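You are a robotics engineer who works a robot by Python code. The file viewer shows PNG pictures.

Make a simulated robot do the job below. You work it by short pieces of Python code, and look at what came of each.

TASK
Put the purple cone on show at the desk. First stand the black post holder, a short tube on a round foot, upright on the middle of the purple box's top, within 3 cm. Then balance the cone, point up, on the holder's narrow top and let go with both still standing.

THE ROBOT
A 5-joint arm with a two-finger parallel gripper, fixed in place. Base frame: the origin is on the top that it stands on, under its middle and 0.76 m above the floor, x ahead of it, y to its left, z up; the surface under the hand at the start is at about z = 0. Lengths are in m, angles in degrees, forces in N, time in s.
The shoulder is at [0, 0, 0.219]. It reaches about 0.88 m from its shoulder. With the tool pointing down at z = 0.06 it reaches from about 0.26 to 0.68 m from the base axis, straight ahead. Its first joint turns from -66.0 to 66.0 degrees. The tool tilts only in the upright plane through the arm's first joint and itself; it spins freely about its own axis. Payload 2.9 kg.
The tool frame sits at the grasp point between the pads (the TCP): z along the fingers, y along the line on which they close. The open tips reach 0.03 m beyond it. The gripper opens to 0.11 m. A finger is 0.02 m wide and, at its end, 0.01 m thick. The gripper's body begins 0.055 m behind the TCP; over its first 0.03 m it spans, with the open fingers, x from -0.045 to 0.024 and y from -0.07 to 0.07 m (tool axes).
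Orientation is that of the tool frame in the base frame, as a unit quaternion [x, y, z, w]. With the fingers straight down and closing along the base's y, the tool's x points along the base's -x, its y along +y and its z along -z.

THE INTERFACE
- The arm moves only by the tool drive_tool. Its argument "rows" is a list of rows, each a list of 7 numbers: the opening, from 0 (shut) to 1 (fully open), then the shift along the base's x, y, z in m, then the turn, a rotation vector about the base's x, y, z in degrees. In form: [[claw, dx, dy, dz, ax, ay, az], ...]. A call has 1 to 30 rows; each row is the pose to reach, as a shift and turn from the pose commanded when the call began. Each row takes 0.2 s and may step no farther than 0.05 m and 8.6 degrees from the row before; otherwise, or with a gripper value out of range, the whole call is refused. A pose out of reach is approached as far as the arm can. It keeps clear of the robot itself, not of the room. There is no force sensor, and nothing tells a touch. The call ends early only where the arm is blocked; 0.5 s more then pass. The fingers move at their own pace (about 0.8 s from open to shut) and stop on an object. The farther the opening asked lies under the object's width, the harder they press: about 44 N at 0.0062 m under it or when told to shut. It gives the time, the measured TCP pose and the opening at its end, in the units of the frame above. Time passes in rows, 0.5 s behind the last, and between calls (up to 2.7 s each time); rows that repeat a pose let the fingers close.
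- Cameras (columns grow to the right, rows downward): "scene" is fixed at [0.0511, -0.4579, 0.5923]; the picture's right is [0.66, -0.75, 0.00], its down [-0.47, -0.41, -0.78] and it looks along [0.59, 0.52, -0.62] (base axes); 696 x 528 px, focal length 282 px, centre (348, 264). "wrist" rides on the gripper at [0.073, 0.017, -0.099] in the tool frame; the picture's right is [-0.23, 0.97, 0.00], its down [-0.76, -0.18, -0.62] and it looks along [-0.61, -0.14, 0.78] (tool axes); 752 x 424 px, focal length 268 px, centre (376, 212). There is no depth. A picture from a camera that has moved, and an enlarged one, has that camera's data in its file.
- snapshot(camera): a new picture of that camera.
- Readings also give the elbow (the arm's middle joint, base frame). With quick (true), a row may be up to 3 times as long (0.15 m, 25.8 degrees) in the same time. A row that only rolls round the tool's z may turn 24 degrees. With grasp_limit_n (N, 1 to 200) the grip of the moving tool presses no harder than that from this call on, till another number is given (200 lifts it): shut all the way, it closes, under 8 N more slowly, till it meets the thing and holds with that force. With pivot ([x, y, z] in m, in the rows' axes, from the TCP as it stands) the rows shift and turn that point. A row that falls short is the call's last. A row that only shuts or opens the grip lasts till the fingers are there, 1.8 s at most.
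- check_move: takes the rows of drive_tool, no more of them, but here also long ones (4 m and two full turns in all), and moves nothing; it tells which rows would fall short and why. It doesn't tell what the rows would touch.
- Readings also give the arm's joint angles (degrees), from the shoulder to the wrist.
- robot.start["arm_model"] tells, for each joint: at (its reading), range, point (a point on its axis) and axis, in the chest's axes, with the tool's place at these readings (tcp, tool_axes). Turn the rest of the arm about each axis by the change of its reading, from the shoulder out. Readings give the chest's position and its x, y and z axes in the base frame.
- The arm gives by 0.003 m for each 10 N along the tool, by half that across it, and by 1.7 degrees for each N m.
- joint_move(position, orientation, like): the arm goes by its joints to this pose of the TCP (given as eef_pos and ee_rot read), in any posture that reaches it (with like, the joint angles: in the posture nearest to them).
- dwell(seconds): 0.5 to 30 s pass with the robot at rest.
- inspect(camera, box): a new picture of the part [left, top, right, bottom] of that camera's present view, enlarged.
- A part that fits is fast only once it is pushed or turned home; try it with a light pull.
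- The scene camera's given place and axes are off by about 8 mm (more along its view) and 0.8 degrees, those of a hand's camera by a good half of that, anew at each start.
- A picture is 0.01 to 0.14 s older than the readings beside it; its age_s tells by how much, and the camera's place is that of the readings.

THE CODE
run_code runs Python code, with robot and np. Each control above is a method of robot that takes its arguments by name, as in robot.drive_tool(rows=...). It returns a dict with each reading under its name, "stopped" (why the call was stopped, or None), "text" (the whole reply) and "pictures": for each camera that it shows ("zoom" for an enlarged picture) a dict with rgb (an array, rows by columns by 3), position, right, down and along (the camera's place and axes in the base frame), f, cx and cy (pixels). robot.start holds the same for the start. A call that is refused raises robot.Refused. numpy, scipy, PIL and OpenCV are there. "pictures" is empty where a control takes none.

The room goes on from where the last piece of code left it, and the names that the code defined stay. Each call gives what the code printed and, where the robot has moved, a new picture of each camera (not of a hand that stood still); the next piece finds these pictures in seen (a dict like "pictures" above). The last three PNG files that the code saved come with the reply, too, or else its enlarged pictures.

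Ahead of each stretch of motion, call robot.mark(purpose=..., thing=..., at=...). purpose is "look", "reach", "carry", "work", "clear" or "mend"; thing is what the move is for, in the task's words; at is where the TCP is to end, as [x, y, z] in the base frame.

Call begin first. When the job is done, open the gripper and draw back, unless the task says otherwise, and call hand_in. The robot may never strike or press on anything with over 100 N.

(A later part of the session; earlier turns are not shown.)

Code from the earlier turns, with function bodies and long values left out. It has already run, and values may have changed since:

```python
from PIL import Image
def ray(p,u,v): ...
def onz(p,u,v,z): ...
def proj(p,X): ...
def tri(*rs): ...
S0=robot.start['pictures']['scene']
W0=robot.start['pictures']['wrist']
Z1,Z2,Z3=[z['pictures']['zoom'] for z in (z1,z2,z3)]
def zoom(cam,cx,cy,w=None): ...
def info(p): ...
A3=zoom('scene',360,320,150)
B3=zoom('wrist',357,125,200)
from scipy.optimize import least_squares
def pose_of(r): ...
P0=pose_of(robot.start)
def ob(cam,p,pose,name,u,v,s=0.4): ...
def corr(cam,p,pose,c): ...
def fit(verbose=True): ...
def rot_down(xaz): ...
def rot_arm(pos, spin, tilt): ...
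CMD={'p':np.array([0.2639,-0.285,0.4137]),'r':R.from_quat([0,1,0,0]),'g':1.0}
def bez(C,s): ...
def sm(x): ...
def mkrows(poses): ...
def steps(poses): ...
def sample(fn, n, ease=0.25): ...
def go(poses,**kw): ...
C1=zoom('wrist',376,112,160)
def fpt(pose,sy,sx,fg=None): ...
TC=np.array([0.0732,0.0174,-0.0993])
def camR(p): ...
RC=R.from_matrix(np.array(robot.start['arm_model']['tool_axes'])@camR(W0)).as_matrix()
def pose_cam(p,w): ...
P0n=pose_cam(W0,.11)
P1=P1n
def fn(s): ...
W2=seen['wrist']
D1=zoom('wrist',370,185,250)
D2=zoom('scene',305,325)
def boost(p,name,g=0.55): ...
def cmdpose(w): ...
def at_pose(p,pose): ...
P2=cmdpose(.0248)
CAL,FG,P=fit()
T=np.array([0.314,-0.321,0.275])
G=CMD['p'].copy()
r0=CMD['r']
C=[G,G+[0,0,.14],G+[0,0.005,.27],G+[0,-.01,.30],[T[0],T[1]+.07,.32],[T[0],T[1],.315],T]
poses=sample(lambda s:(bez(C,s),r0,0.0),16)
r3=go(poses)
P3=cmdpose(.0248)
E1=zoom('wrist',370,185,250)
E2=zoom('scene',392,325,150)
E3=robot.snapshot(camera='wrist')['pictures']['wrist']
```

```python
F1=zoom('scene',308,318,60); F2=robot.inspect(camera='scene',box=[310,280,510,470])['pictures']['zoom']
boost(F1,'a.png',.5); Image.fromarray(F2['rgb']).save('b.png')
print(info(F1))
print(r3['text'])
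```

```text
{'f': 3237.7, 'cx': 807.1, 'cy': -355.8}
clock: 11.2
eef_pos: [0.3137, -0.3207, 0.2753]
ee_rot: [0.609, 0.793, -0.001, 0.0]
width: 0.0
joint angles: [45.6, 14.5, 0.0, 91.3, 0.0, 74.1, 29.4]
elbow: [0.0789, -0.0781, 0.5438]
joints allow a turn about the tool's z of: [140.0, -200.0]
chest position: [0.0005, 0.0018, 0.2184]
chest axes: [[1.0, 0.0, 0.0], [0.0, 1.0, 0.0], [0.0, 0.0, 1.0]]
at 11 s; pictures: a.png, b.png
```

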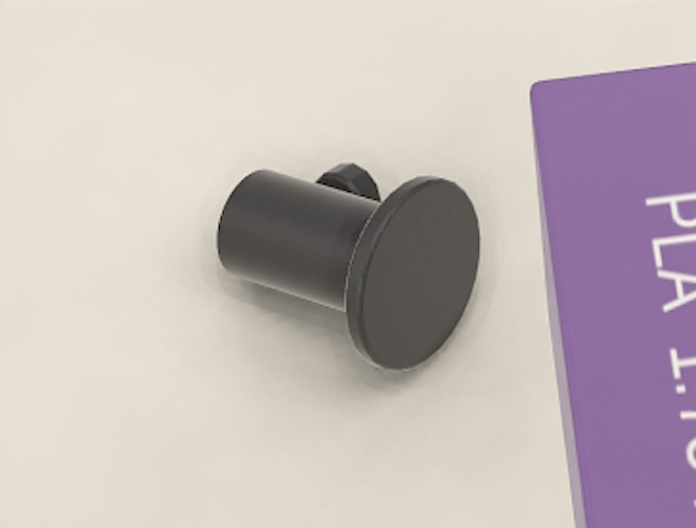

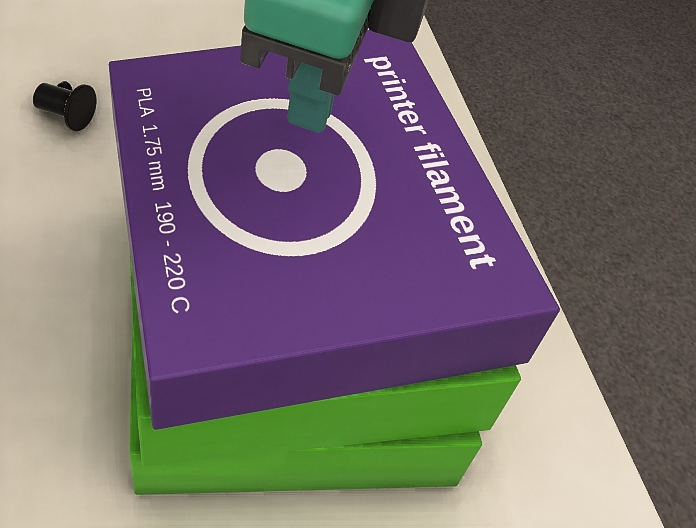

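```python
import cv2
G1=zoom('wrist',356,124); G2=zoom('wrist',595,123); G3=zoom('wrist',158,146)
def blob_ctr(p,u,v):
    m=(p['rgb'].min(2)>170).astype(np.uint8); n,l,st,c=cv2.connectedComponentsWithStats(m); return c[l[int(v),int(u)]]+.5
print(blob_ctr(G1,376,212),blob_ctr(A3,468,362),blob_ctr(B3,376,215))
Image.fromarray(np.vstack([G2['rgb'],G3['rgb']])).save('a.png')
# holder model: foot, tube, knob
def circ(c,n,r,k=48):
    n=np.array(n,float);n/=np.linalg.norm(n);a=np.cross(n,[.3,.5,.81]);a/=np.linalg.norm(a);b=np.cross(n,a)
    t=np.linspace(0,2*np.pi,k,endpoint=False);return np.array(c)+r*(np.outer(np.cos(t),a)+np.outer(np.sin(t),b))
def projn(p,X):
    q=np.array(X)-p['position']; w=q@p['along']
    return np.c_[p['cx']+p['f']*(q@p['right'])/w,p['cy']+p['f']*(q@p['down'])/w]
def holder_parts(b,a,k,g):
    L,rt,rf,tf,sk,k0,k1,rk=g
    return [np.r_[circ(b,a,rf),circ(b+a*tf,a,rf)],np.r_[circ(b+a*tf,a,rt),circ(b+a*(L-.0015),a,rt),circ(b+a*L,a,rt-.003)],
            np.r_[circ(b+a*sk+k*k0,k,rk),circ(b+a*sk+k*k1,k,rk)],np.r_[circ(b+a*sk,k,.003),circ(b+a*sk+k*k0,k,.003)]]
def sdf_parts(p,parts,pts):
    out=[]
    for X in parts:
        U=projn(p,X);from scipy.spatial import ConvexHull
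        E=ConvexHull(U).equations; out.append((pts@E[:,:2].T+E[:,2]).max(1))
    return np.min(out,0)
def outline(p,thr,seed,step=6):
    m=(p['rgb'].max(2)<thr).astype(np.uint8); m=cv2.morphologyEx(m,cv2.MORPH_CLOSE,np.ones((3,3)))
    n,l=cv2.connectedComponents(m); m=(l==l[seed[1],seed[0]]).astype(np.uint8)
    c=max(cv2.findContours(m,cv2.RETR_EXTERNAL,cv2.CHAIN_APPROX_NONE)[0],key=len)[:,0,:]
    return c[::step].astype(float)+.5
views=[(corr('s',Z1,P0,CAL),outline(Z1,85,(319,218))),(corr('w',Z3,P0n,CAL),outline(Z3,90,(422,234))),(corr('w',C1,P1,CAL),outline(C1,90,(363,262)))]
F1c=corr('s',F1,P0,CAL); oF=outline(F1,85,(420,273))
def lying(x,g):
    az,el,be=x[3:6]; a=np.array([np.cos(az)*np.cos(el),np.sin(az)*np.cos(el),np.sin(el)])
    side=np.array([np.sin(az),-np.cos(az),0]); up=np.cross(side,a)
    return np.array(x[:3]),a,side*np.cos(be)-up*np.sin(be)
def res(x):
    g=x[:8];b=np.r_[x[8:10],x[11]];k=np.array([np.cos(x[10]),np.sin(x[10]),0]);r=[]
    for i,(p,o) in enumerate(views):
        r+=list(sdf_parts(p,holder_parts(b,np.array([0,0,1.]),k,g),o-x[18+2*i:20+2*i])/1.5)
    parts=holder_parts(*lying(x[12:18],g),g)
    r+=list(sdf_parts(F1c,parts,oF)/1.5)
    r+=[(parts[i][:,2].min()-x[11])/.0002 for i in (0,1,2)]+[x[11]/.0005]+list(x[18:]/1.)
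    return np.array(r)
x0=np.r_[.053,.0127,.022,.004,.04,.017,.025,.0075,.3166,-.0877,np.radians(-69),0,.335,-.07,.0215,np.radians(100),np.radians(-11),np.radians(18),np.zeros(6)]
s=least_squares(res,x0,x_scale=np.r_[[.001]*10,.05,.001,[.001]*3,[.05]*3,[1]*6],loss='soft_l1')
HG=s.x[:8];LY=s.x[12:18]
print('geom L,rt,rf,tf,sk,k0,k1,rk',HG,'upright',s.x[8:12],'lying',LY[:3],np.degrees(LY[3:]),s.x[18:],np.sqrt(np.mean(s.fun**2)))
def overlay(p,parts,name,g=.55,extra=()):
    a=np.ascontiguousarray((255*(p['rgb']/255.)**g).astype(np.uint8))
    for X in parts:
        for u,v in projn(p,X): cv2.circle(a,(int(u),int(v)),1,(255,0,0),-1)
    for X in extra:
        for u,v in projn(p,X): cv2.circle(a,(int(u),int(v)),2,(0,0,255),-1)
    Image.fromarray(a).save(name)
overlay(F1c,holder_parts(*lying(LY,HG),HG),'b.png')
overlay(views[0][0],holder_parts(np.r_[s.x[8:10],s.x[11]],np.array([0,0,1.]),np.array([np.cos(s.x[10]),np.sin(s.x[10]),0]),HG),'c.png')
```

```text
[371.1451 212.0261] [468.0778 363.1874] [375.8816 215.4157]
geom L,rt,rf,tf,sk,k0,k1,rk [0.0509 0.0126 0.0217 0.0039 0.0396 0.0175 0.0239 0.0075] upright [ 0.3169 -0.0877 -1.1849  0.0044] lying [ 0.3547 -0.0706  0.0266] [ 99.8195 -12.5531 -26.2826] [ 0.5806  2.8541 -3.1828  1.2398 -0.7479 -0.4057] 4.623345325707927
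at 11 s; pictures: a.png, b.png, c.png
```

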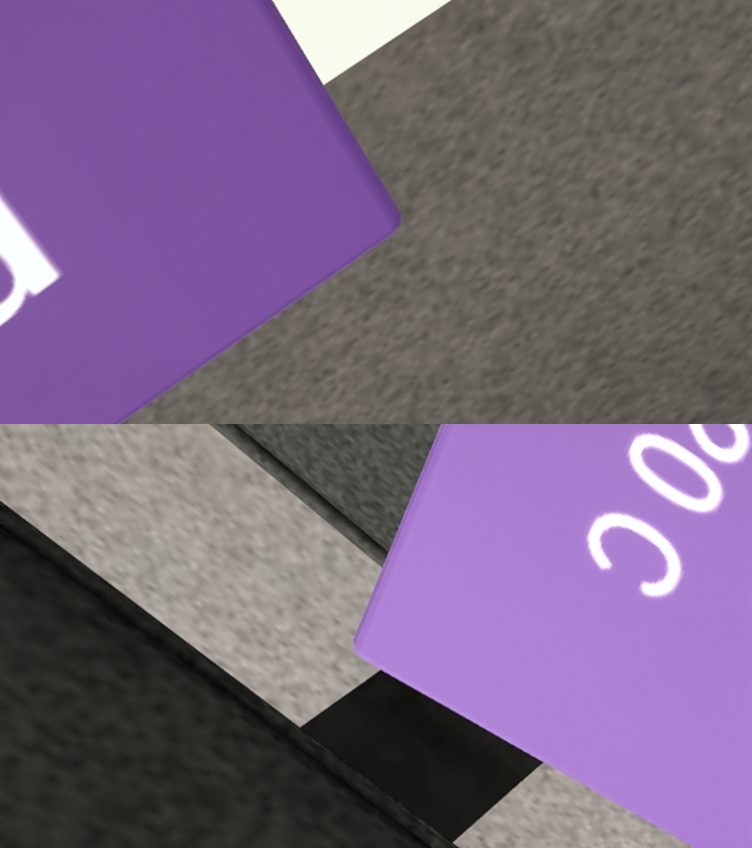

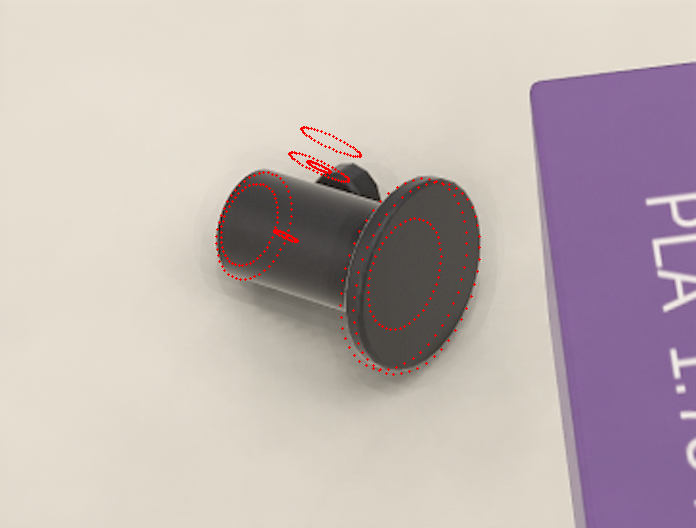

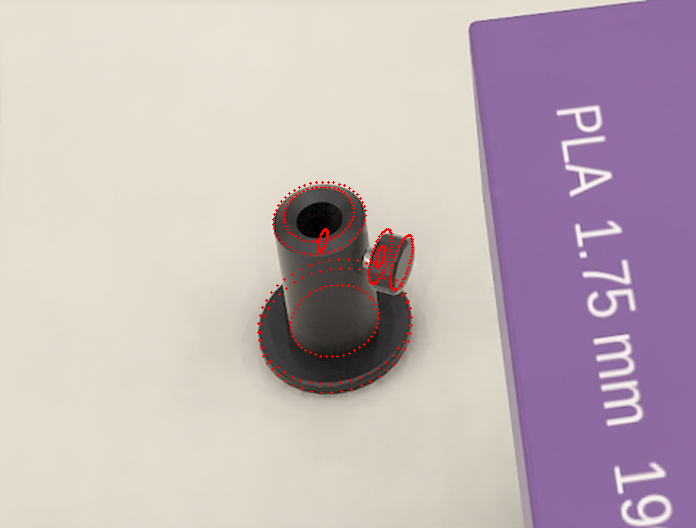

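```python
ob('w',at_pose(G1,P3),P3,'dot',371.1,212.0,.5); ob('w',at_pose(G2,P3),P3,'B',401,222,.7); ob('w',at_pose(G3,P3),P3,'D',355,224,.7)
CAL,FG,P=fit()
views=[(corr('s',Z1,P0,CAL),views[0][1]),(corr('w',Z3,P0n,CAL),views[1][1]),(corr('w',C1,P1,CAL),views[2][1])]
F1c=corr('s',F1,P0,CAL)
def rob(r): return np.sign(r)*np.sqrt(2*(np.sqrt(1+r*r)-1))
def res(x):
    g=x[:8];b=np.r_[x[8:10],x[11]];k=np.array([np.cos(x[10]),np.sin(x[10]),0]);r=[]
    for i,(p,o) in enumerate(views):
        r+=list(rob(sdf_parts(p,holder_parts(b,np.array([0,0,1.]),k,g),o-x[18+2*i:20+2*i])/1.5))
    parts=holder_parts(*lying(x[12:18],g),g)
    r+=list(rob(sdf_parts(F1c,parts,oF)/1.5))
    r+=[(parts[i][:,2].min()-x[11])/.0002 for i in (0,1,2)]+[x[11]/.001]+list(x[18:]/1.)
    return np.array(r)
x0=np.r_[HG,.3166,-.0877,np.radians(-69),0,.3547,-.0706,.0215,np.radians(100),np.radians(-11),np.radians(18),np.zeros(6)]
s=least_squares(res,x0,x_scale=np.r_[[.001]*10,.05,.001,[.001]*3,[.05]*3,[1]*6])
HG=s.x[:8];LY=s.x[12:18]
print('geom L,rt,rf,tf,sk,k0,k1,rk',HG,'upright',s.x[8:12],'lying',LY[:3],np.degrees(LY[3:]),s.x[18:],np.sqrt(np.mean(s.fun**2)))
overlay(F1c,holder_parts(*lying(LY,HG),HG),'b.png')
overlay(views[2][0],holder_parts(np.r_[s.x[8:10],s.x[11]],np.array([0,0,1.]),np.array([np.cos(s.x[10]),np.sin(s.x[10]),0]),HG),'c.png')
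print('monitor lower corner',onz(corr('s',S0,P0,CAL),346,236,.08),onz(corr('s',S0,P0,CAL),346,236,.15))
```

```text
cost 9.412503274494743 
scene [ 0.0008  0.0055 -0.0038] [ 0.1384  0.3678 -0.2972] 
wrist [-0.0035  0.0023  0.0032] [-0.0475 -0.2754 -0.024 ] 
finger [0.0099 0.0009 0.0274]
htop [ 0.3166 -0.0877  0.0535] [0.0002 0.0004 0.0019]
hfoot [ 0.3165 -0.0875  0.0039] [0.0003 0.0004 0.002 ]
knob [ 0.3254 -0.1111  0.0443] [0.0016 0.0019 0.0046]
dot [ 0.3041 -0.3126  0.202 ] [0.0003 0.0003 0.002 ]
A [ 0.3008 -0.1742  0.202 ] [0.0005 0.0006 0.0021]
B [ 0.4606 -0.3077  0.2022] [0.001  0.0006 0.0021]
C [ 0.327  -0.4673  0.202 ] [0.0007 0.0009 0.0021]
D [ 0.1678 -0.3336  0.2019] [0.0008 0.0005 0.002 ]
[('w', 'B', [-1.7, -1.2])]
geom L,rt,rf,tf,sk,k0,k1,rk [0.0507 0.0126 0.0218 0.0034 0.0392 0.0175 0.0241 0.0076] upright [ 0.3168 -0.0878 -1.1867  0.0038] lying [ 0.3548 -0.0705  0.0261] [ 99.9998 -12.0387  16.7353] [-0.3091  0.9374 -1.5736  0.9549 -0.6322 -0.218 ] 1.4165706881121258
monitor lower corner [0.641  0.0706 0.08  ] [ 0.5599 -0.0014  0.15  ]
at 11 s; pictures: b.png, c.png
```

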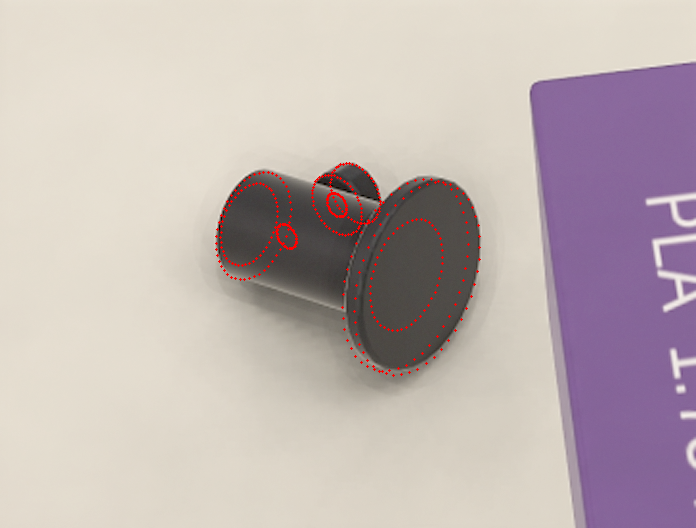

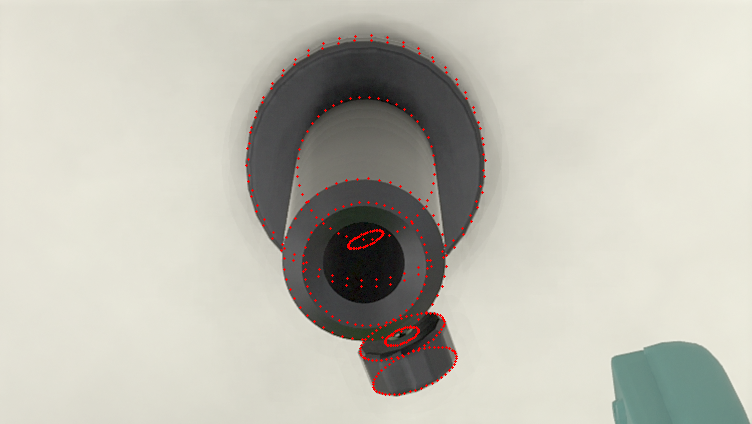

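```python
# monitor's lower edge from two views
Sc0=corr('s',S0,P0,CAL);Wc0=corr('w',W0,P0n,CAL)
o2,da=ray(Wc0,625,224);_,db=ray(Wc0,750,256);n2=np.cross(da,db)
for uv in((343,234),(304,176)):
    o,d=ray(Sc0,*uv);t=((o2-o)@n2)/(d@n2);print('monitor',o+t*d)
b,a,k=lying(LY,HG); ah=np.r_[a[:2]/np.linalg.norm(a[:2]),0]
G1p=b+ah*0.019; G1p[2]=0.037; print('grasp1',G1p)
pre=G1p.copy(); pre[2]=0.105
S=CMD['p'].copy()
C=[S,S+[0,.06,.03],[pre[0],pre[1]-.05,.34],[pre[0],pre[1]+.01,.29],[pre[0],pre[1],.2],pre]
def fn(s): return (bez(C,s),rot_down(105+175*min(1,s/.85)),.58*sm(s/.6))
poses=sample(fn,27,.15); print(steps(poses))
for p,r,g in poses[::2]: print(p,round(g,2),np.round(np.degrees(np.arctan2(*r.as_matrix()[1::-1,0]))))
# later key poses
Q=np.array([0.345,-0.02,0.016])
r_re=rot_arm(Q,180,50); tc=Q-r_re.apply([0,0,.028]); print(tc,r_re.apply([0,0,1]),r_re.apply([1,0,0]))
Bx=np.array([.314,-.321,.216]); r_pl=rot_arm(Bx,180,-52); tp=Bx-r_pl.apply([0,0,.028])
key=[(pre,rot_down(280),.58),(G1p,rot_down(280),.58),(np.r_[Q[:2],.04],rot_arm(Q,180,0),0),(tc,r_re,.58),(np.array([.38,-.1,.3]),rot_arm([.38,-.1],180,-20),0),(tp+[0,0,.05],r_pl,0),(tp,r_pl,0)]
rows=mkrows(key)
print(robot.check_move(rows=rows)['text'])
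```

```text
monitor [ 2.0777  1.3915 -1.1521]
monitor [0.9332 0.6014 0.0641]
grasp1 [ 0.3515 -0.0518  0.037 ]
(np.float64(0.02921875747296024), np.float64(8.141715753776761))
[ 0.314  -0.3195  0.2757] 0.0 106.0
[ 0.3147 -0.3061  0.2816] 0.01 114.0
[ 0.3181 -0.275   0.292 ] 0.06 129.0
[ 0.3236 -0.237   0.3006] 0.15 146.0
[ 0.3298 -0.1981  0.305 ] 0.26 162.0
[ 0.3358 -0.1612  0.3042] 0.37 178.0
[ 0.341  -0.1284  0.2977] 0.47 -166.0
[ 0.3451 -0.1013  0.2852] 0.55 -149.0
[ 0.3481 -0.0804  0.2669] 0.58 -133.0
[ 0.3499 -0.0657  0.2433] 0.58 -117.0
[ 0.351  -0.0568  0.215 ] 0.58 -101.0
[ 0.3514 -0.0526  0.1828] 0.58 -84.0
[ 0.3515 -0.0516  0.1284] 0.58 -80.0
[ 0.3515 -0.0518  0.105 ] 0.58 -80.0
[ 0.3664 -0.0212  0.034 ] [-0.7648  0.0443 -0.6428] [-0.6417  0.0372  0.766 ]
every row is in reach
at 11 s; pictures: scene, wrist
```

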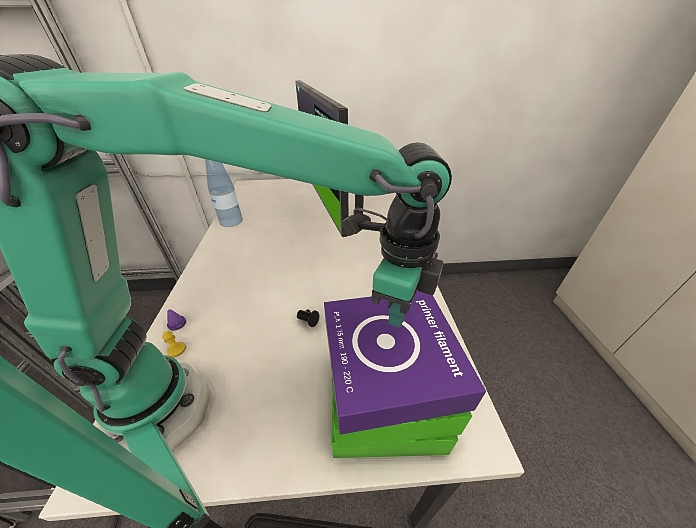

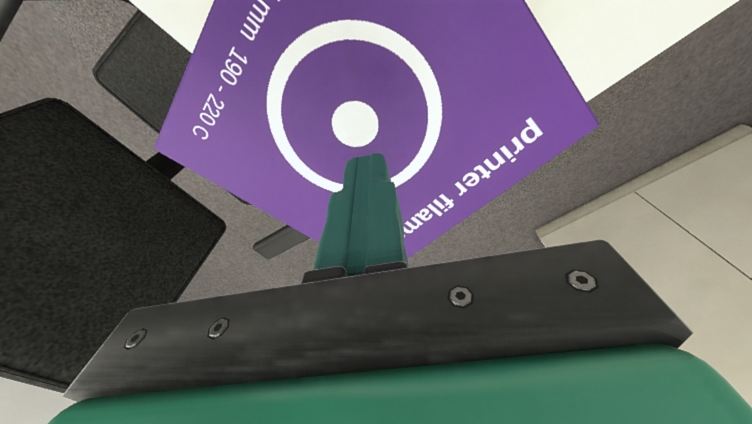

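```python
robot.mark(purpose='mend',thing='black post holder',at=[0.3515,-0.0518,0.037])
r4=go(poses); P4=cmdpose(r4['width'])
W4=at_pose(robot.snapshot(camera='wrist')['pictures']['wrist'],P4)
u=proj(corr('w',W4,P4,CAL),b+a*.025)
H1=at_pose(zoom('wrist',u[0],u[1],180),P4); H2=zoom('scene',312,310)
overlay(corr('w',H1,P4,CAL),holder_parts(*lying(LY,HG),HG),'a.png'); boost(H1,'b.png'); boost(H2,'c.png')
```

```text
clock: 17.0
eef_pos: [0.352, -0.0515, 0.1038]
ee_rot: [0.766, -0.643, -0.001, 0.0]
width: 0.0628
joint angles: [8.3, 13.8, 0.0, 124.9, 0.0, 41.4, -108.2]
elbow: [0.109, -0.0178, 0.5421]
joints allow a turn about the tool's z of: [280.0, -60.0]
chest position: [0.0005, 0.0018, 0.2184]
chest axes: [[1.0, 0.0, 0.0], [0.0, 1.0, 0.0], [0.0, 0.0, 1.0]] | stopped None
at 17 s; pictures: scene, wrist, a.png, b.png, c.png
```

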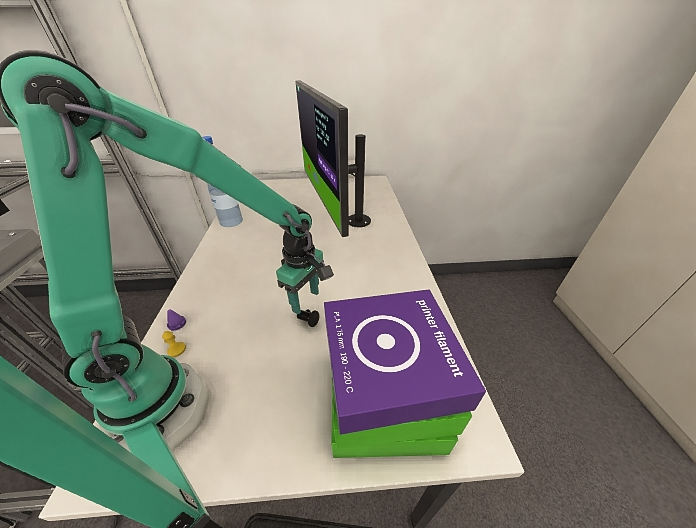

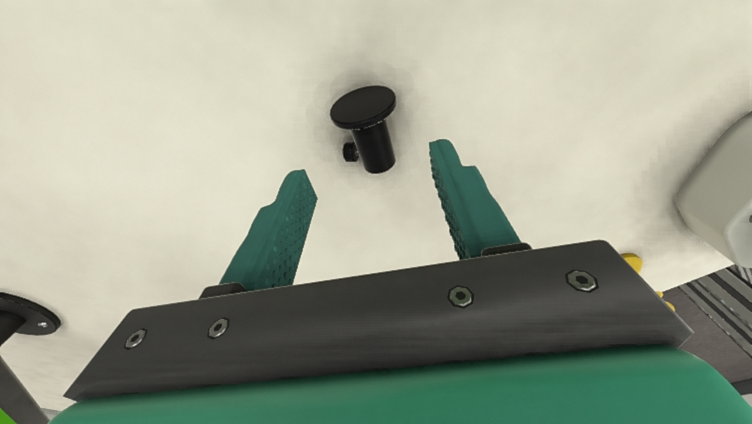

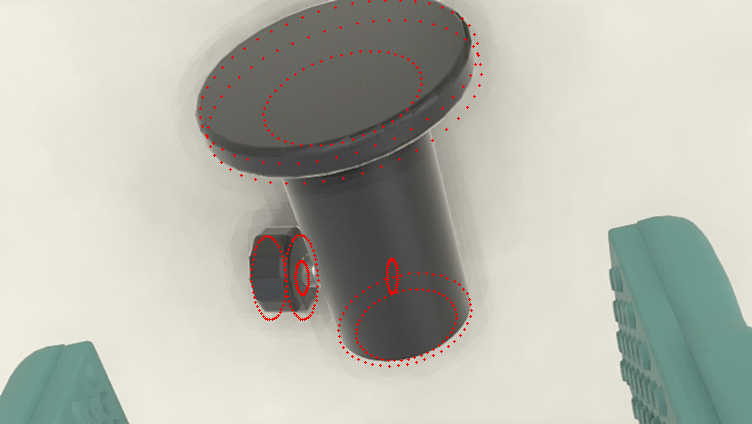

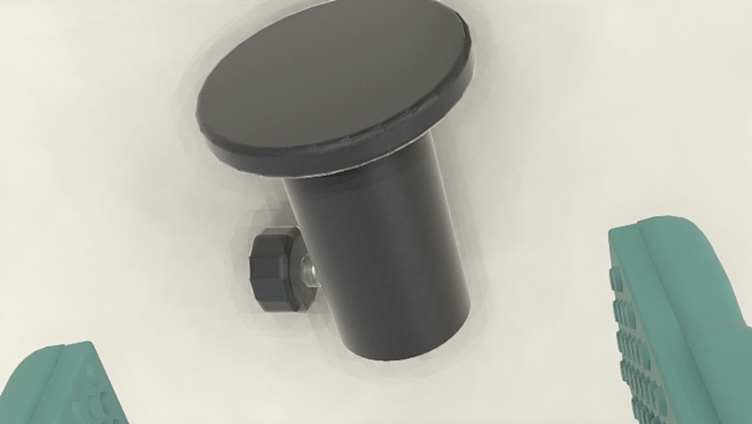

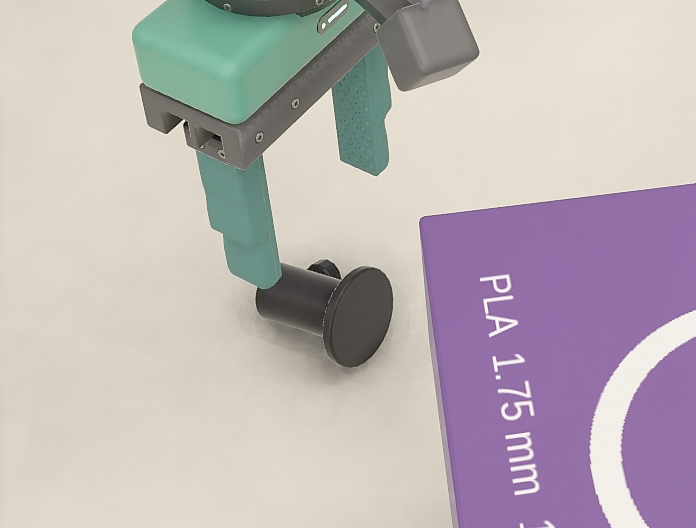

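```python
H3=at_pose(zoom('wrist',364,128,200),P4)
H3c=corr('w',H3,P4,CAL); oH=outline(H3,135,(376,212),5)
views=[(views[0][0],outline(Z1,100,(319,218))),(views[1][0],outline(Z3,105,(422,234))),(views[2][0],outline(C1,100,(363,262)))]
oF=outline(F1,110,(420,273))
def res(x):
    g=x[:8];b=np.r_[x[8:10],x[11]];k=np.array([np.cos(x[10]),np.sin(x[10]),0]);r=[]
    for i,(p,o) in enumerate(views):
        r+=list(rob(sdf_parts(p,holder_parts(b,np.array([0,0,1.]),k,g),o-x[18+2*i:20+2*i])/1.5))
    parts=holder_parts(*lying(x[12:18],g),g)
    r+=list(rob(sdf_parts(F1c,parts,oF-x[24:26])/1.5))+list(rob(sdf_parts(H3c,parts,oH)/1.5))
    r+=[(parts[i][:,2].min()-x[11])/.0002 for i in (0,1,2)]+[x[11]/.001]+list(x[18:]/2.)
    return np.array(r)
x0=np.r_[HG,s.x[8:12],LY,np.zeros(8)]
s=least_squares(res,x0,x_scale=np.r_[[.001]*10,.05,.001,[.001]*3,[.05]*3,[1]*8])
HG=s.x[:8];LY=s.x[12:18];ZT=s.x[11]
print('geom L,rt,rf,tf,sk,k0,k1,rk',HG,'upright',s.x[8:12],'lying',LY[:3],np.degrees(LY[3:]),s.x[18:],np.sqrt(np.mean(s.fun**2)))
parts=holder_parts(*lying(LY,HG),HG)
overlay(H3c,parts,'a.png')
b,a,k=lying(LY,HG); ah=np.r_[a[:2]/np.linalg.norm(a[:2]),0]; sd=np.array([ah[1],-ah[0],0])
f=parts[0]; f=f[np.abs((f-b)@sd)>.012]; print('foot max u',((f-b)@ah).max())
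kn=parts[2]; 
for zt in(0,.012,.014,.016): print(zt,'knob min u',((kn[kn[:,2]>zt]-b)@ah).min())
print('axis z at u=.01,.03',b[2]+.01*np.tan(LY[4]),b[2]+.03*np.tan(LY[4]))
print('monitor base',onz(corr('w',W4,P4,CAL),62,322,.005))
```

```text
geom L,rt,rf,tf,sk,k0,k1,rk [0.051  0.0132 0.0217 0.0071 0.0394 0.0175 0.0247 0.0081] upright [ 0.317  -0.0879 -1.2066  0.0036] lying [ 0.3548 -0.0729  0.0269] [ 99.6075 -12.4831  15.8689] [-0.5109  2.5712 -2.5574  0.0436 -1.183  -5.2651 -6.8875  2.1811] 1.7645158892362787
foot max u 0.010687524259440655
0 knob min u 0.028982309431727783
0.012 knob min u 0.028997592867852924
0.014 knob min u 0.029425123287480946
0.016 knob min u 0.02986513943129163
axis z at u=.01,.03 0.02467214819461626 0.02024444656057512
monitor base [0.8    0.2057 0.005 ]
at 17 s; pictures: a.png
```

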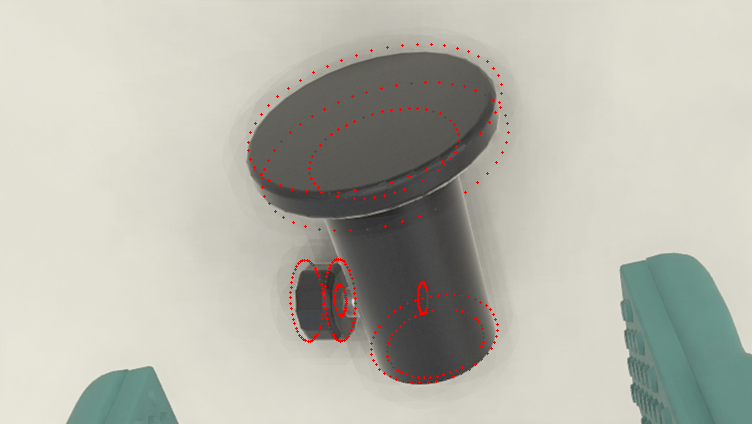

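```python
oH=outline(H3,88,(376,212),5)
views=[(views[0][0],outline(Z1,70,(319,218))),(views[1][0],outline(Z3,75,(422,234))),(views[2][0],outline(C1,70,(363,262)))]
oF=outline(F1,70,(420,273))
x0=np.r_[.051,.0126,.0218,.004,.0392,.0175,.0241,.0076,s.x[8:12],LY,np.zeros(8)]
s=least_squares(res,x0,x_scale=np.r_[[.001]*10,.05,.001,[.001]*3,[.05]*3,[1]*8])
HG=s.x[:8];LY=s.x[12:18];ZT=s.x[11]
print('geom L,rt,rf,tf,sk,k0,k1,rk',HG,'upright',s.x[8:12],'lying',LY[:3],np.degrees(LY[3:]),s.x[18:],np.sqrt(np.mean(s.fun**2)))
parts=holder_parts(*lying(LY,HG),HG)
overlay(H3c,parts,'a.png'); overlay(F1c,parts,'b.png')
b,a,k=lying(LY,HG); ah=np.r_[a[:2]/np.linalg.norm(a[:2]),0]; sd=np.array([ah[1],-ah[0],0])
f=parts[0]; f=f[np.abs((f-b)@sd)>.012]; print('foot max u',((f-b)@ah).max())
kn=parts[2]; 
for zt in(0,.012,.014,.016): print(zt,'knob min u',((kn[kn[:,2]>zt]-b)@ah).min())
print('axis z at u=.01,.03',b[2]+.01*np.tan(LY[4]),b[2]+.03*np.tan(LY[4]))
```

```text
geom L,rt,rf,tf,sk,k0,k1,rk [0.0509 0.0123 0.0216 0.0032 0.0388 0.0171 0.0239 0.0074] upright [ 0.3168 -0.0874 -1.1804  0.0042] lying [ 0.3557 -0.0714  0.0264] [100.789  -12.1874  18.8088] [ 0.8924  2.8911 -3.7682  0.9814 -0.8177  3.5602 -4.3288 -1.5252] 1.5162071081154371
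foot max u 0.006764837142399991
0 knob min u 0.02892834013815629
0.012 knob min u 0.029058322917719114
0.014 knob min u 0.02952041975918695
0.016 knob min u 0.030144281540508938
axis z at u=.01,.03 0.02422357612513662 0.01990401718206545
at 17 s; pictures: a.png, b.png
```

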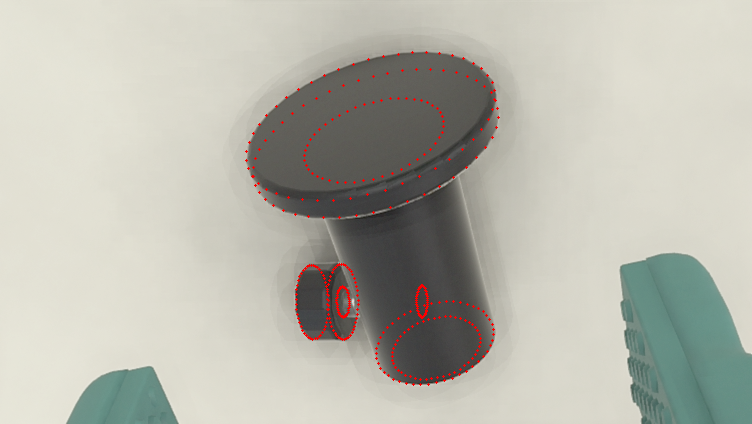

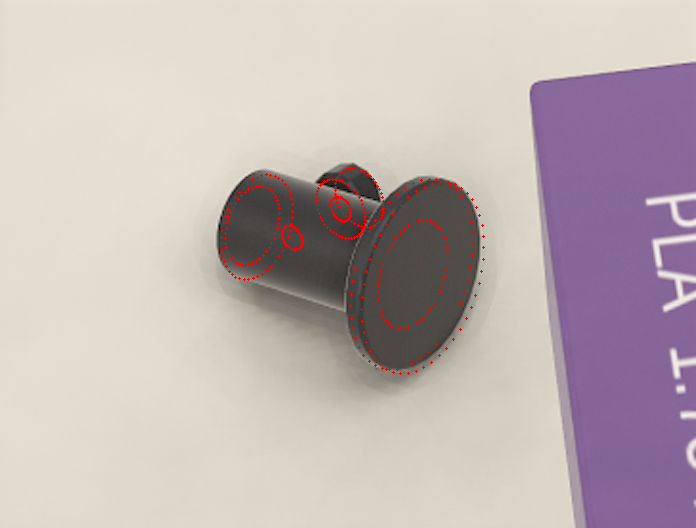

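```python
G=b+ah*0.0183; G[2]=0.042; print(G)
p0=CMD['p'].copy()
def fn(s): return (p0+(G-p0)*np.array([sm(s/.5),sm(s/.5),s]),rot_down(280+.5*s),.58)
poses=sample(fn,5,.35); poses.append((G,rot_down(280.5),0.0))
r5=go(poses,grasp_limit_n=200); P5=cmdpose(r5['width'])
I1=at_pose(zoom('wrist',370,185,250),P5); I2=zoom('scene',312,310)
boost(I1,'a.png'); boost(I2,'b.png')
```

```text
[ 0.3523 -0.0534  0.042 ]
clock: 19.0
eef_pos: [0.353, -0.0519, 0.0419]
ee_rot: [0.768, -0.64, -0.002, 0.001]
width: 0.0245
joint angles: [8.5, 22.9, 0.0, 126.7, 0.0, 30.6, -108.9]
elbow: [0.1582, -0.024, 0.5212]
joints allow a turn about the tool's z of: [280.0, -60.0]
chest position: [0.0005, 0.0018, 0.2184]
chest axes: [[1.0, 0.0, 0.0], [0.0, 1.0, 0.0], [0.0, 0.0, 1.0]] | stopped None
at 19 s; pictures: scene, wrist, a.png, b.png
```

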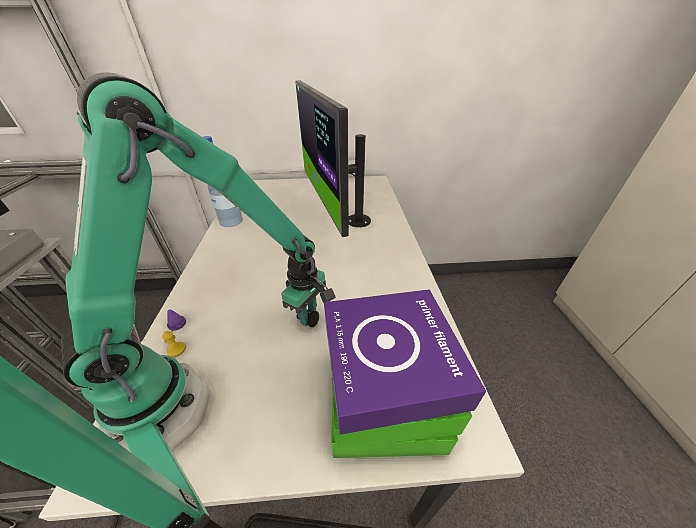

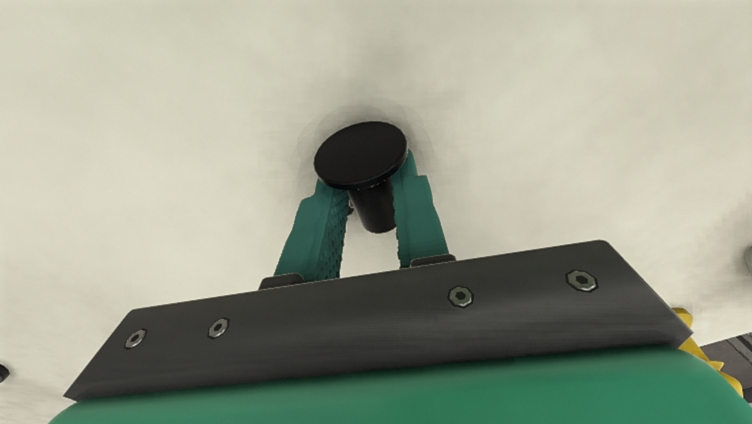

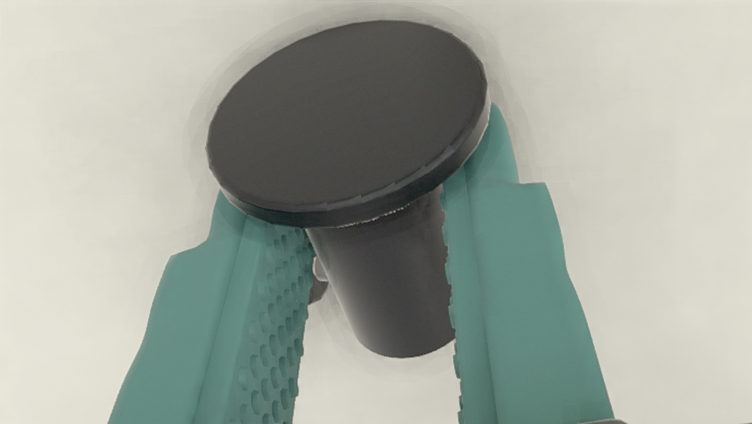

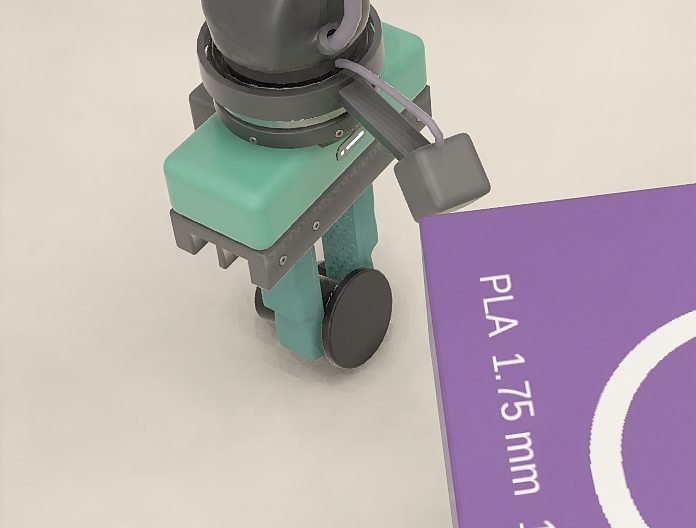

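```python
G=CMD['p'].copy(); Q=np.array([0.335,-0.018,0.0422]); azQ=np.degrees(np.arctan2(Q[1],Q[0]))
def fn(s):
    p=G+(Q-G)*np.array([sm(s),sm(s/.5),s]); p[2]+=0.012*min(sm(s/.15),sm((1-s)/.25))
    return (p,rot_down(280.5+(180+azQ-280.5)*np.clip((s-.05)/.87,0,1)),0.0)
poses=sample(fn,18,.22); poses+=[poses[-1],(Q,rot_down(180+azQ),.58)]
er=np.array([np.cos(np.radians(azQ)),np.sin(np.radians(azQ)),0]); TIP=0.0274
b_exp=Q-er*0.0183; b_exp[2]=0.0264
tip0=Q-[0,0,TIP]; tip1=b_exp+er*0.0137; tip1[2]=0.0204
def fn2(s):
    r=rot_arm(Q,180,50*s); return (tip0+(tip1-tip0)*sm(s/.6)-r.apply([0,0,TIP]),r,.58)
poses+=sample(fn2,9,.28); print(steps(poses),len(poses),poses[-1][0])
robot.mark(purpose='mend',thing='black post holder',at=[float(v) for v in poses[-1][0]])
r6=go(poses); P6=cmdpose(r6['width'])
J1=at_pose(zoom('wrist',370,185,250),P6); J2=zoom('scene',300,305)
LY2=np.r_[b_exp,np.radians(azQ),LY[4],LY[5]]
overlay(corr('w',J1,P6,CAL),holder_parts(*lying(LY2,HG),HG),'a.png'); overlay(corr('s',J2,P6,CAL),holder_parts(*lying(LY2,HG),HG),'b.png')
```

```text
(np.float64(0.006716192156795205), np.float64(7.608695652173936)) 29 [ 0.3514 -0.0189  0.038 ]
clock: 25.7
eef_pos: [0.3515, -0.0179, 0.0384]
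ee_rot: [0.025, 0.906, 0.012, -0.422]
width: 0.0637
joint angles: [3.0, 49.2, 0.0, 93.4, 0.0, 87.4, 0.0]
elbow: [0.2747, -0.0173, 0.4175]
joints allow a turn about the tool's z of: [170.0, -170.0]
chest position: [0.0005, 0.0018, 0.2184]
chest axes: [[1.0, 0.0, 0.0], [0.0, 1.0, 0.0], [0.0, 0.0, 1.0]] | stopped None
at 26 s; pictures: scene, wrist, a.png, b.png
```

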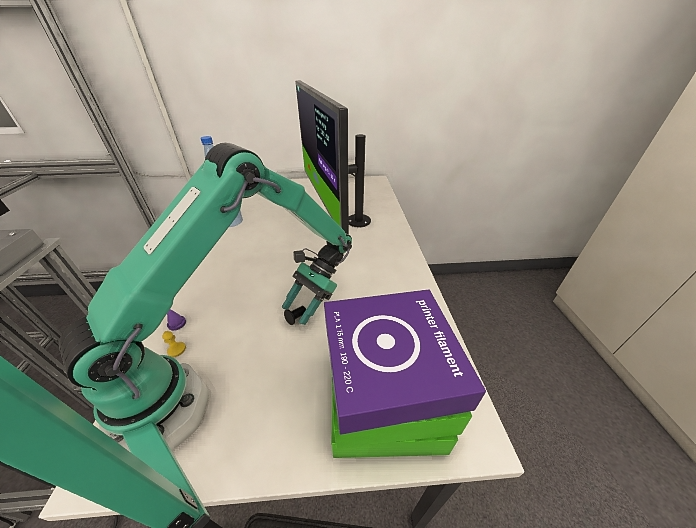

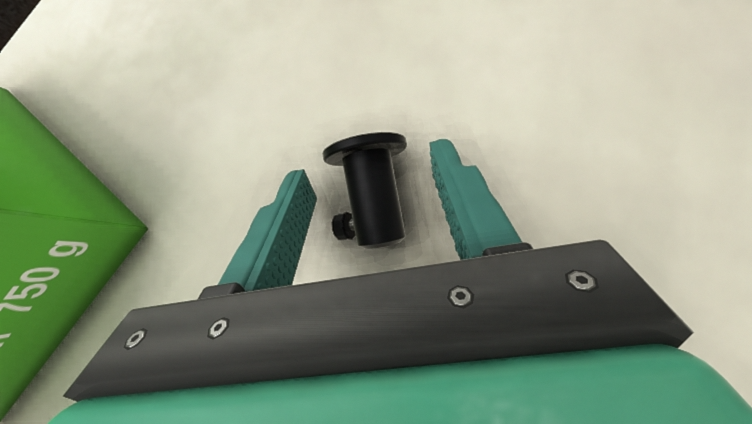

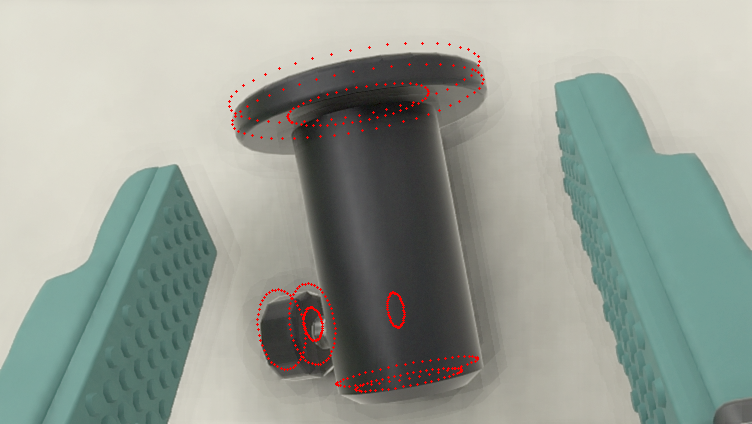

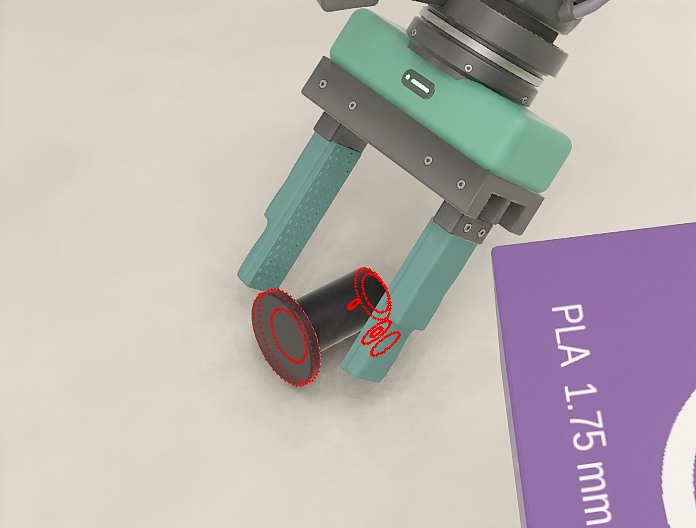

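```python
ob('s',J2,P6,'f++',253,291,.6) if False else None
oJ=outline(J1,88,(390,230),5)
def fit_lying(views_,x0,g):
    def rs(x):
        parts=holder_parts(*lying(x,g),g)
        r=[]
        for p,o in views_: r+=list(rob(sdf_parts(p,parts,o)/1.5))
        return np.r_[r,(x[4]-x0[4])/.01,(x[5]-x0[5])/.05,(x[2]-x0[2])/.001]
    return least_squares(rs,x0,x_scale=[.001]*3+[.03]*3).x
HG2=np.array([.051,.0126,.0218,.0038,.039,.0175,.024,.0075])
J1c=corr('w',J1,P6,CAL)
L3=fit_lying([(J1c,oJ)],LY2,HG2); print(L3[:3],np.degrees(L3[3:]),'exp',LY2[:3],np.degrees(LY2[3:]))
b,a,k=lying(L3,HG2); up=np.cross(np.array([np.sin(L3[3]),-np.cos(L3[3]),0]),a)
cs=np.array([fpt(P6,sy,sx) for sy in(-1,1) for sx in(-1,1)])
print('tip corners s,h',np.c_[(cs-b)@a,(cs-b)@up])
Rt=P6[1]; print('knob centre in tool',Rt.T@(b+a*.039+k*.02-P6[0]),'foot',Rt.T@(b-P6[0]),'axis',Rt.T@a)
overlay(J1c,holder_parts(b,a,k,HG2),'a.png',extra=[cs]); overlay(corr('s',J2,P6,CAL),holder_parts(b,a,k,HG2),'b.png',extra=[cs])
```

```text
[ 0.3221 -0.0129  0.0354] [ -4.5092 -16.1789  14.7924] exp [ 0.3167 -0.017   0.0264] [ -3.0756 -12.1874  18.8088]
tip corners s,h [[ 0.0215 -0.0173]
 [ 0.0051 -0.0063]
 [ 0.0199 -0.0178]
 [ 0.0035 -0.0068]]
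knob centre in tool [-0.0179 -0.0158  0.0072] foot [0.017  0.0044 0.0243] axis [-0.8306 -0.024  -0.5564]
at 26 s; pictures: a.png, b.png
```

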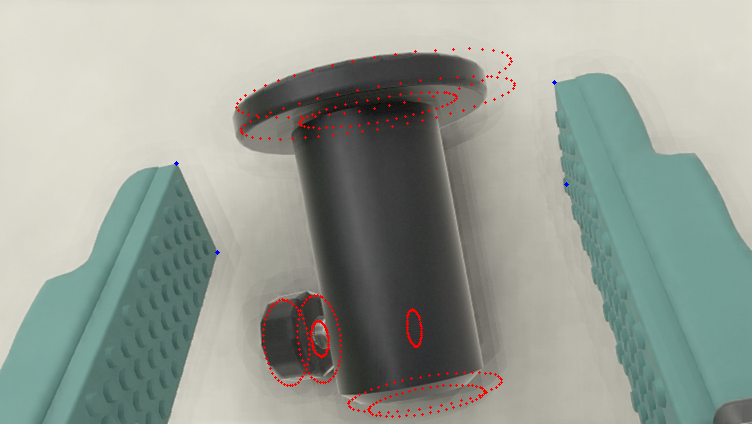

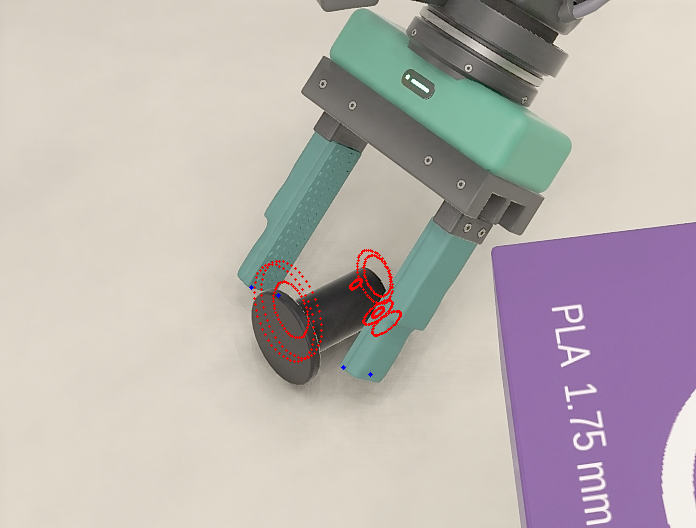

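```python
oJ=np.array([(233,124),(238,106),(275,83),(330,64),(400,54),(450,55),(478,66),(487,88),(470,116),(245,146),(275,154),(308,220),(322,285),(452,200),(468,290),(482,365),(400,403),(350,402),(260,325),(268,362),(290,378),(285,297)],float)
def rs(x):
    xx=LY2.copy(); xx[:2]=x[:2]; xx[3]=x[2]; xx[2]=x[3]
    return np.r_[sdf_parts(J1c,holder_parts(*lying(xx,HG2),HG2),oJ)/1.5,(x[3]-.0255)/.0005]
x=least_squares(rs,[*LY2[:2],LY2[3],.0255],x_scale=[.001,.001,.03,.001]).x
L3=LY2.copy();L3[:2]=x[:2];L3[3]=x[2];L3[2]=x[3];print(L3[:3],np.degrees(L3[3:]),np.round(rs(x),1))
b,a,k=lying(L3,HG2); up=np.cross(np.array([np.sin(L3[3]),-np.cos(L3[3]),0]),a)
print('tip corners s,h',np.c_[(cs-b)@a,(cs-b)@up])
print('knob centre in tool',Rt.T@(b+a*.039+k*.02-P6[0]),'foot',Rt.T@(b-P6[0]),'axis',Rt.T@a)
overlay(J1c,holder_parts(b,a,k,HG2),'a.png',extra=[cs])
```

```text
[ 0.3186 -0.0167  0.0259] [ -3.3553 -12.1874  18.8088] [ 0.5 -0.7  0.6  2.3  1.8  0.9 -1.8 -0.9  2.   0.   2.  -0.8 -2.4 -0.4
 -0.4  0.   1.9  1.4  0.8 -0.6 -1.4  1.1  0.9]
tip corners s,h [[ 0.0207 -0.0089]
 [ 0.0051  0.0032]
 [ 0.0204 -0.009 ]
 [ 0.0048  0.0031]]
knob centre in tool [-0.0228 -0.0187  0.0142] foot [0.0119 0.0004 0.0329] axis [-0.79   -0.0048 -0.6131]
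at 26 s; pictures: a.png
```

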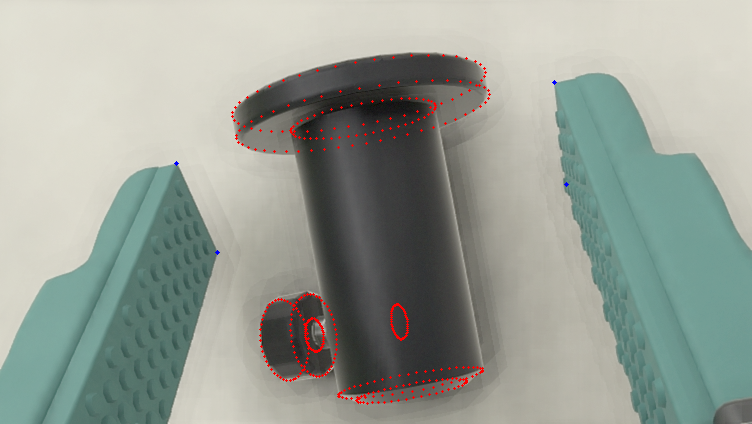

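```python
p1=CMD['p']+er*0.0018+[0,0,-0.0012]; r1_=CMD['r']
r7=go([(p1,r1_,.5),(p1,r1_,0.0)]); P7=cmdpose(r7['width'])
K1=at_pose(zoom('wrist',370,185,250),P7); K2=zoom('scene',300,305)
overlay(corr('w',K1,P7,CAL),holder_parts(b,a,k,HG2),'a.png'); boost(K2,'b.png')
```

```text
clock: 26.5
eef_pos: [0.3531, -0.0178, 0.0359]
ee_rot: [0.025, 0.906, 0.012, -0.422]
width: 0.0245
joint angles: [3.0, 49.4, 0.0, 93.1, 0.0, 87.5, 0.0]
elbow: [0.2766, -0.0152, 0.4183]
joints allow a turn about the tool's z of: [170.0, -170.0]
chest position: [0.0005, 0.0018, 0.2184]
chest axes: [[1.0, 0.0, 0.0], [0.0, 1.0, 0.0], [0.0, 0.0, 1.0]] | stopped None
at 27 s; pictures: scene, wrist, a.png, b.png
```

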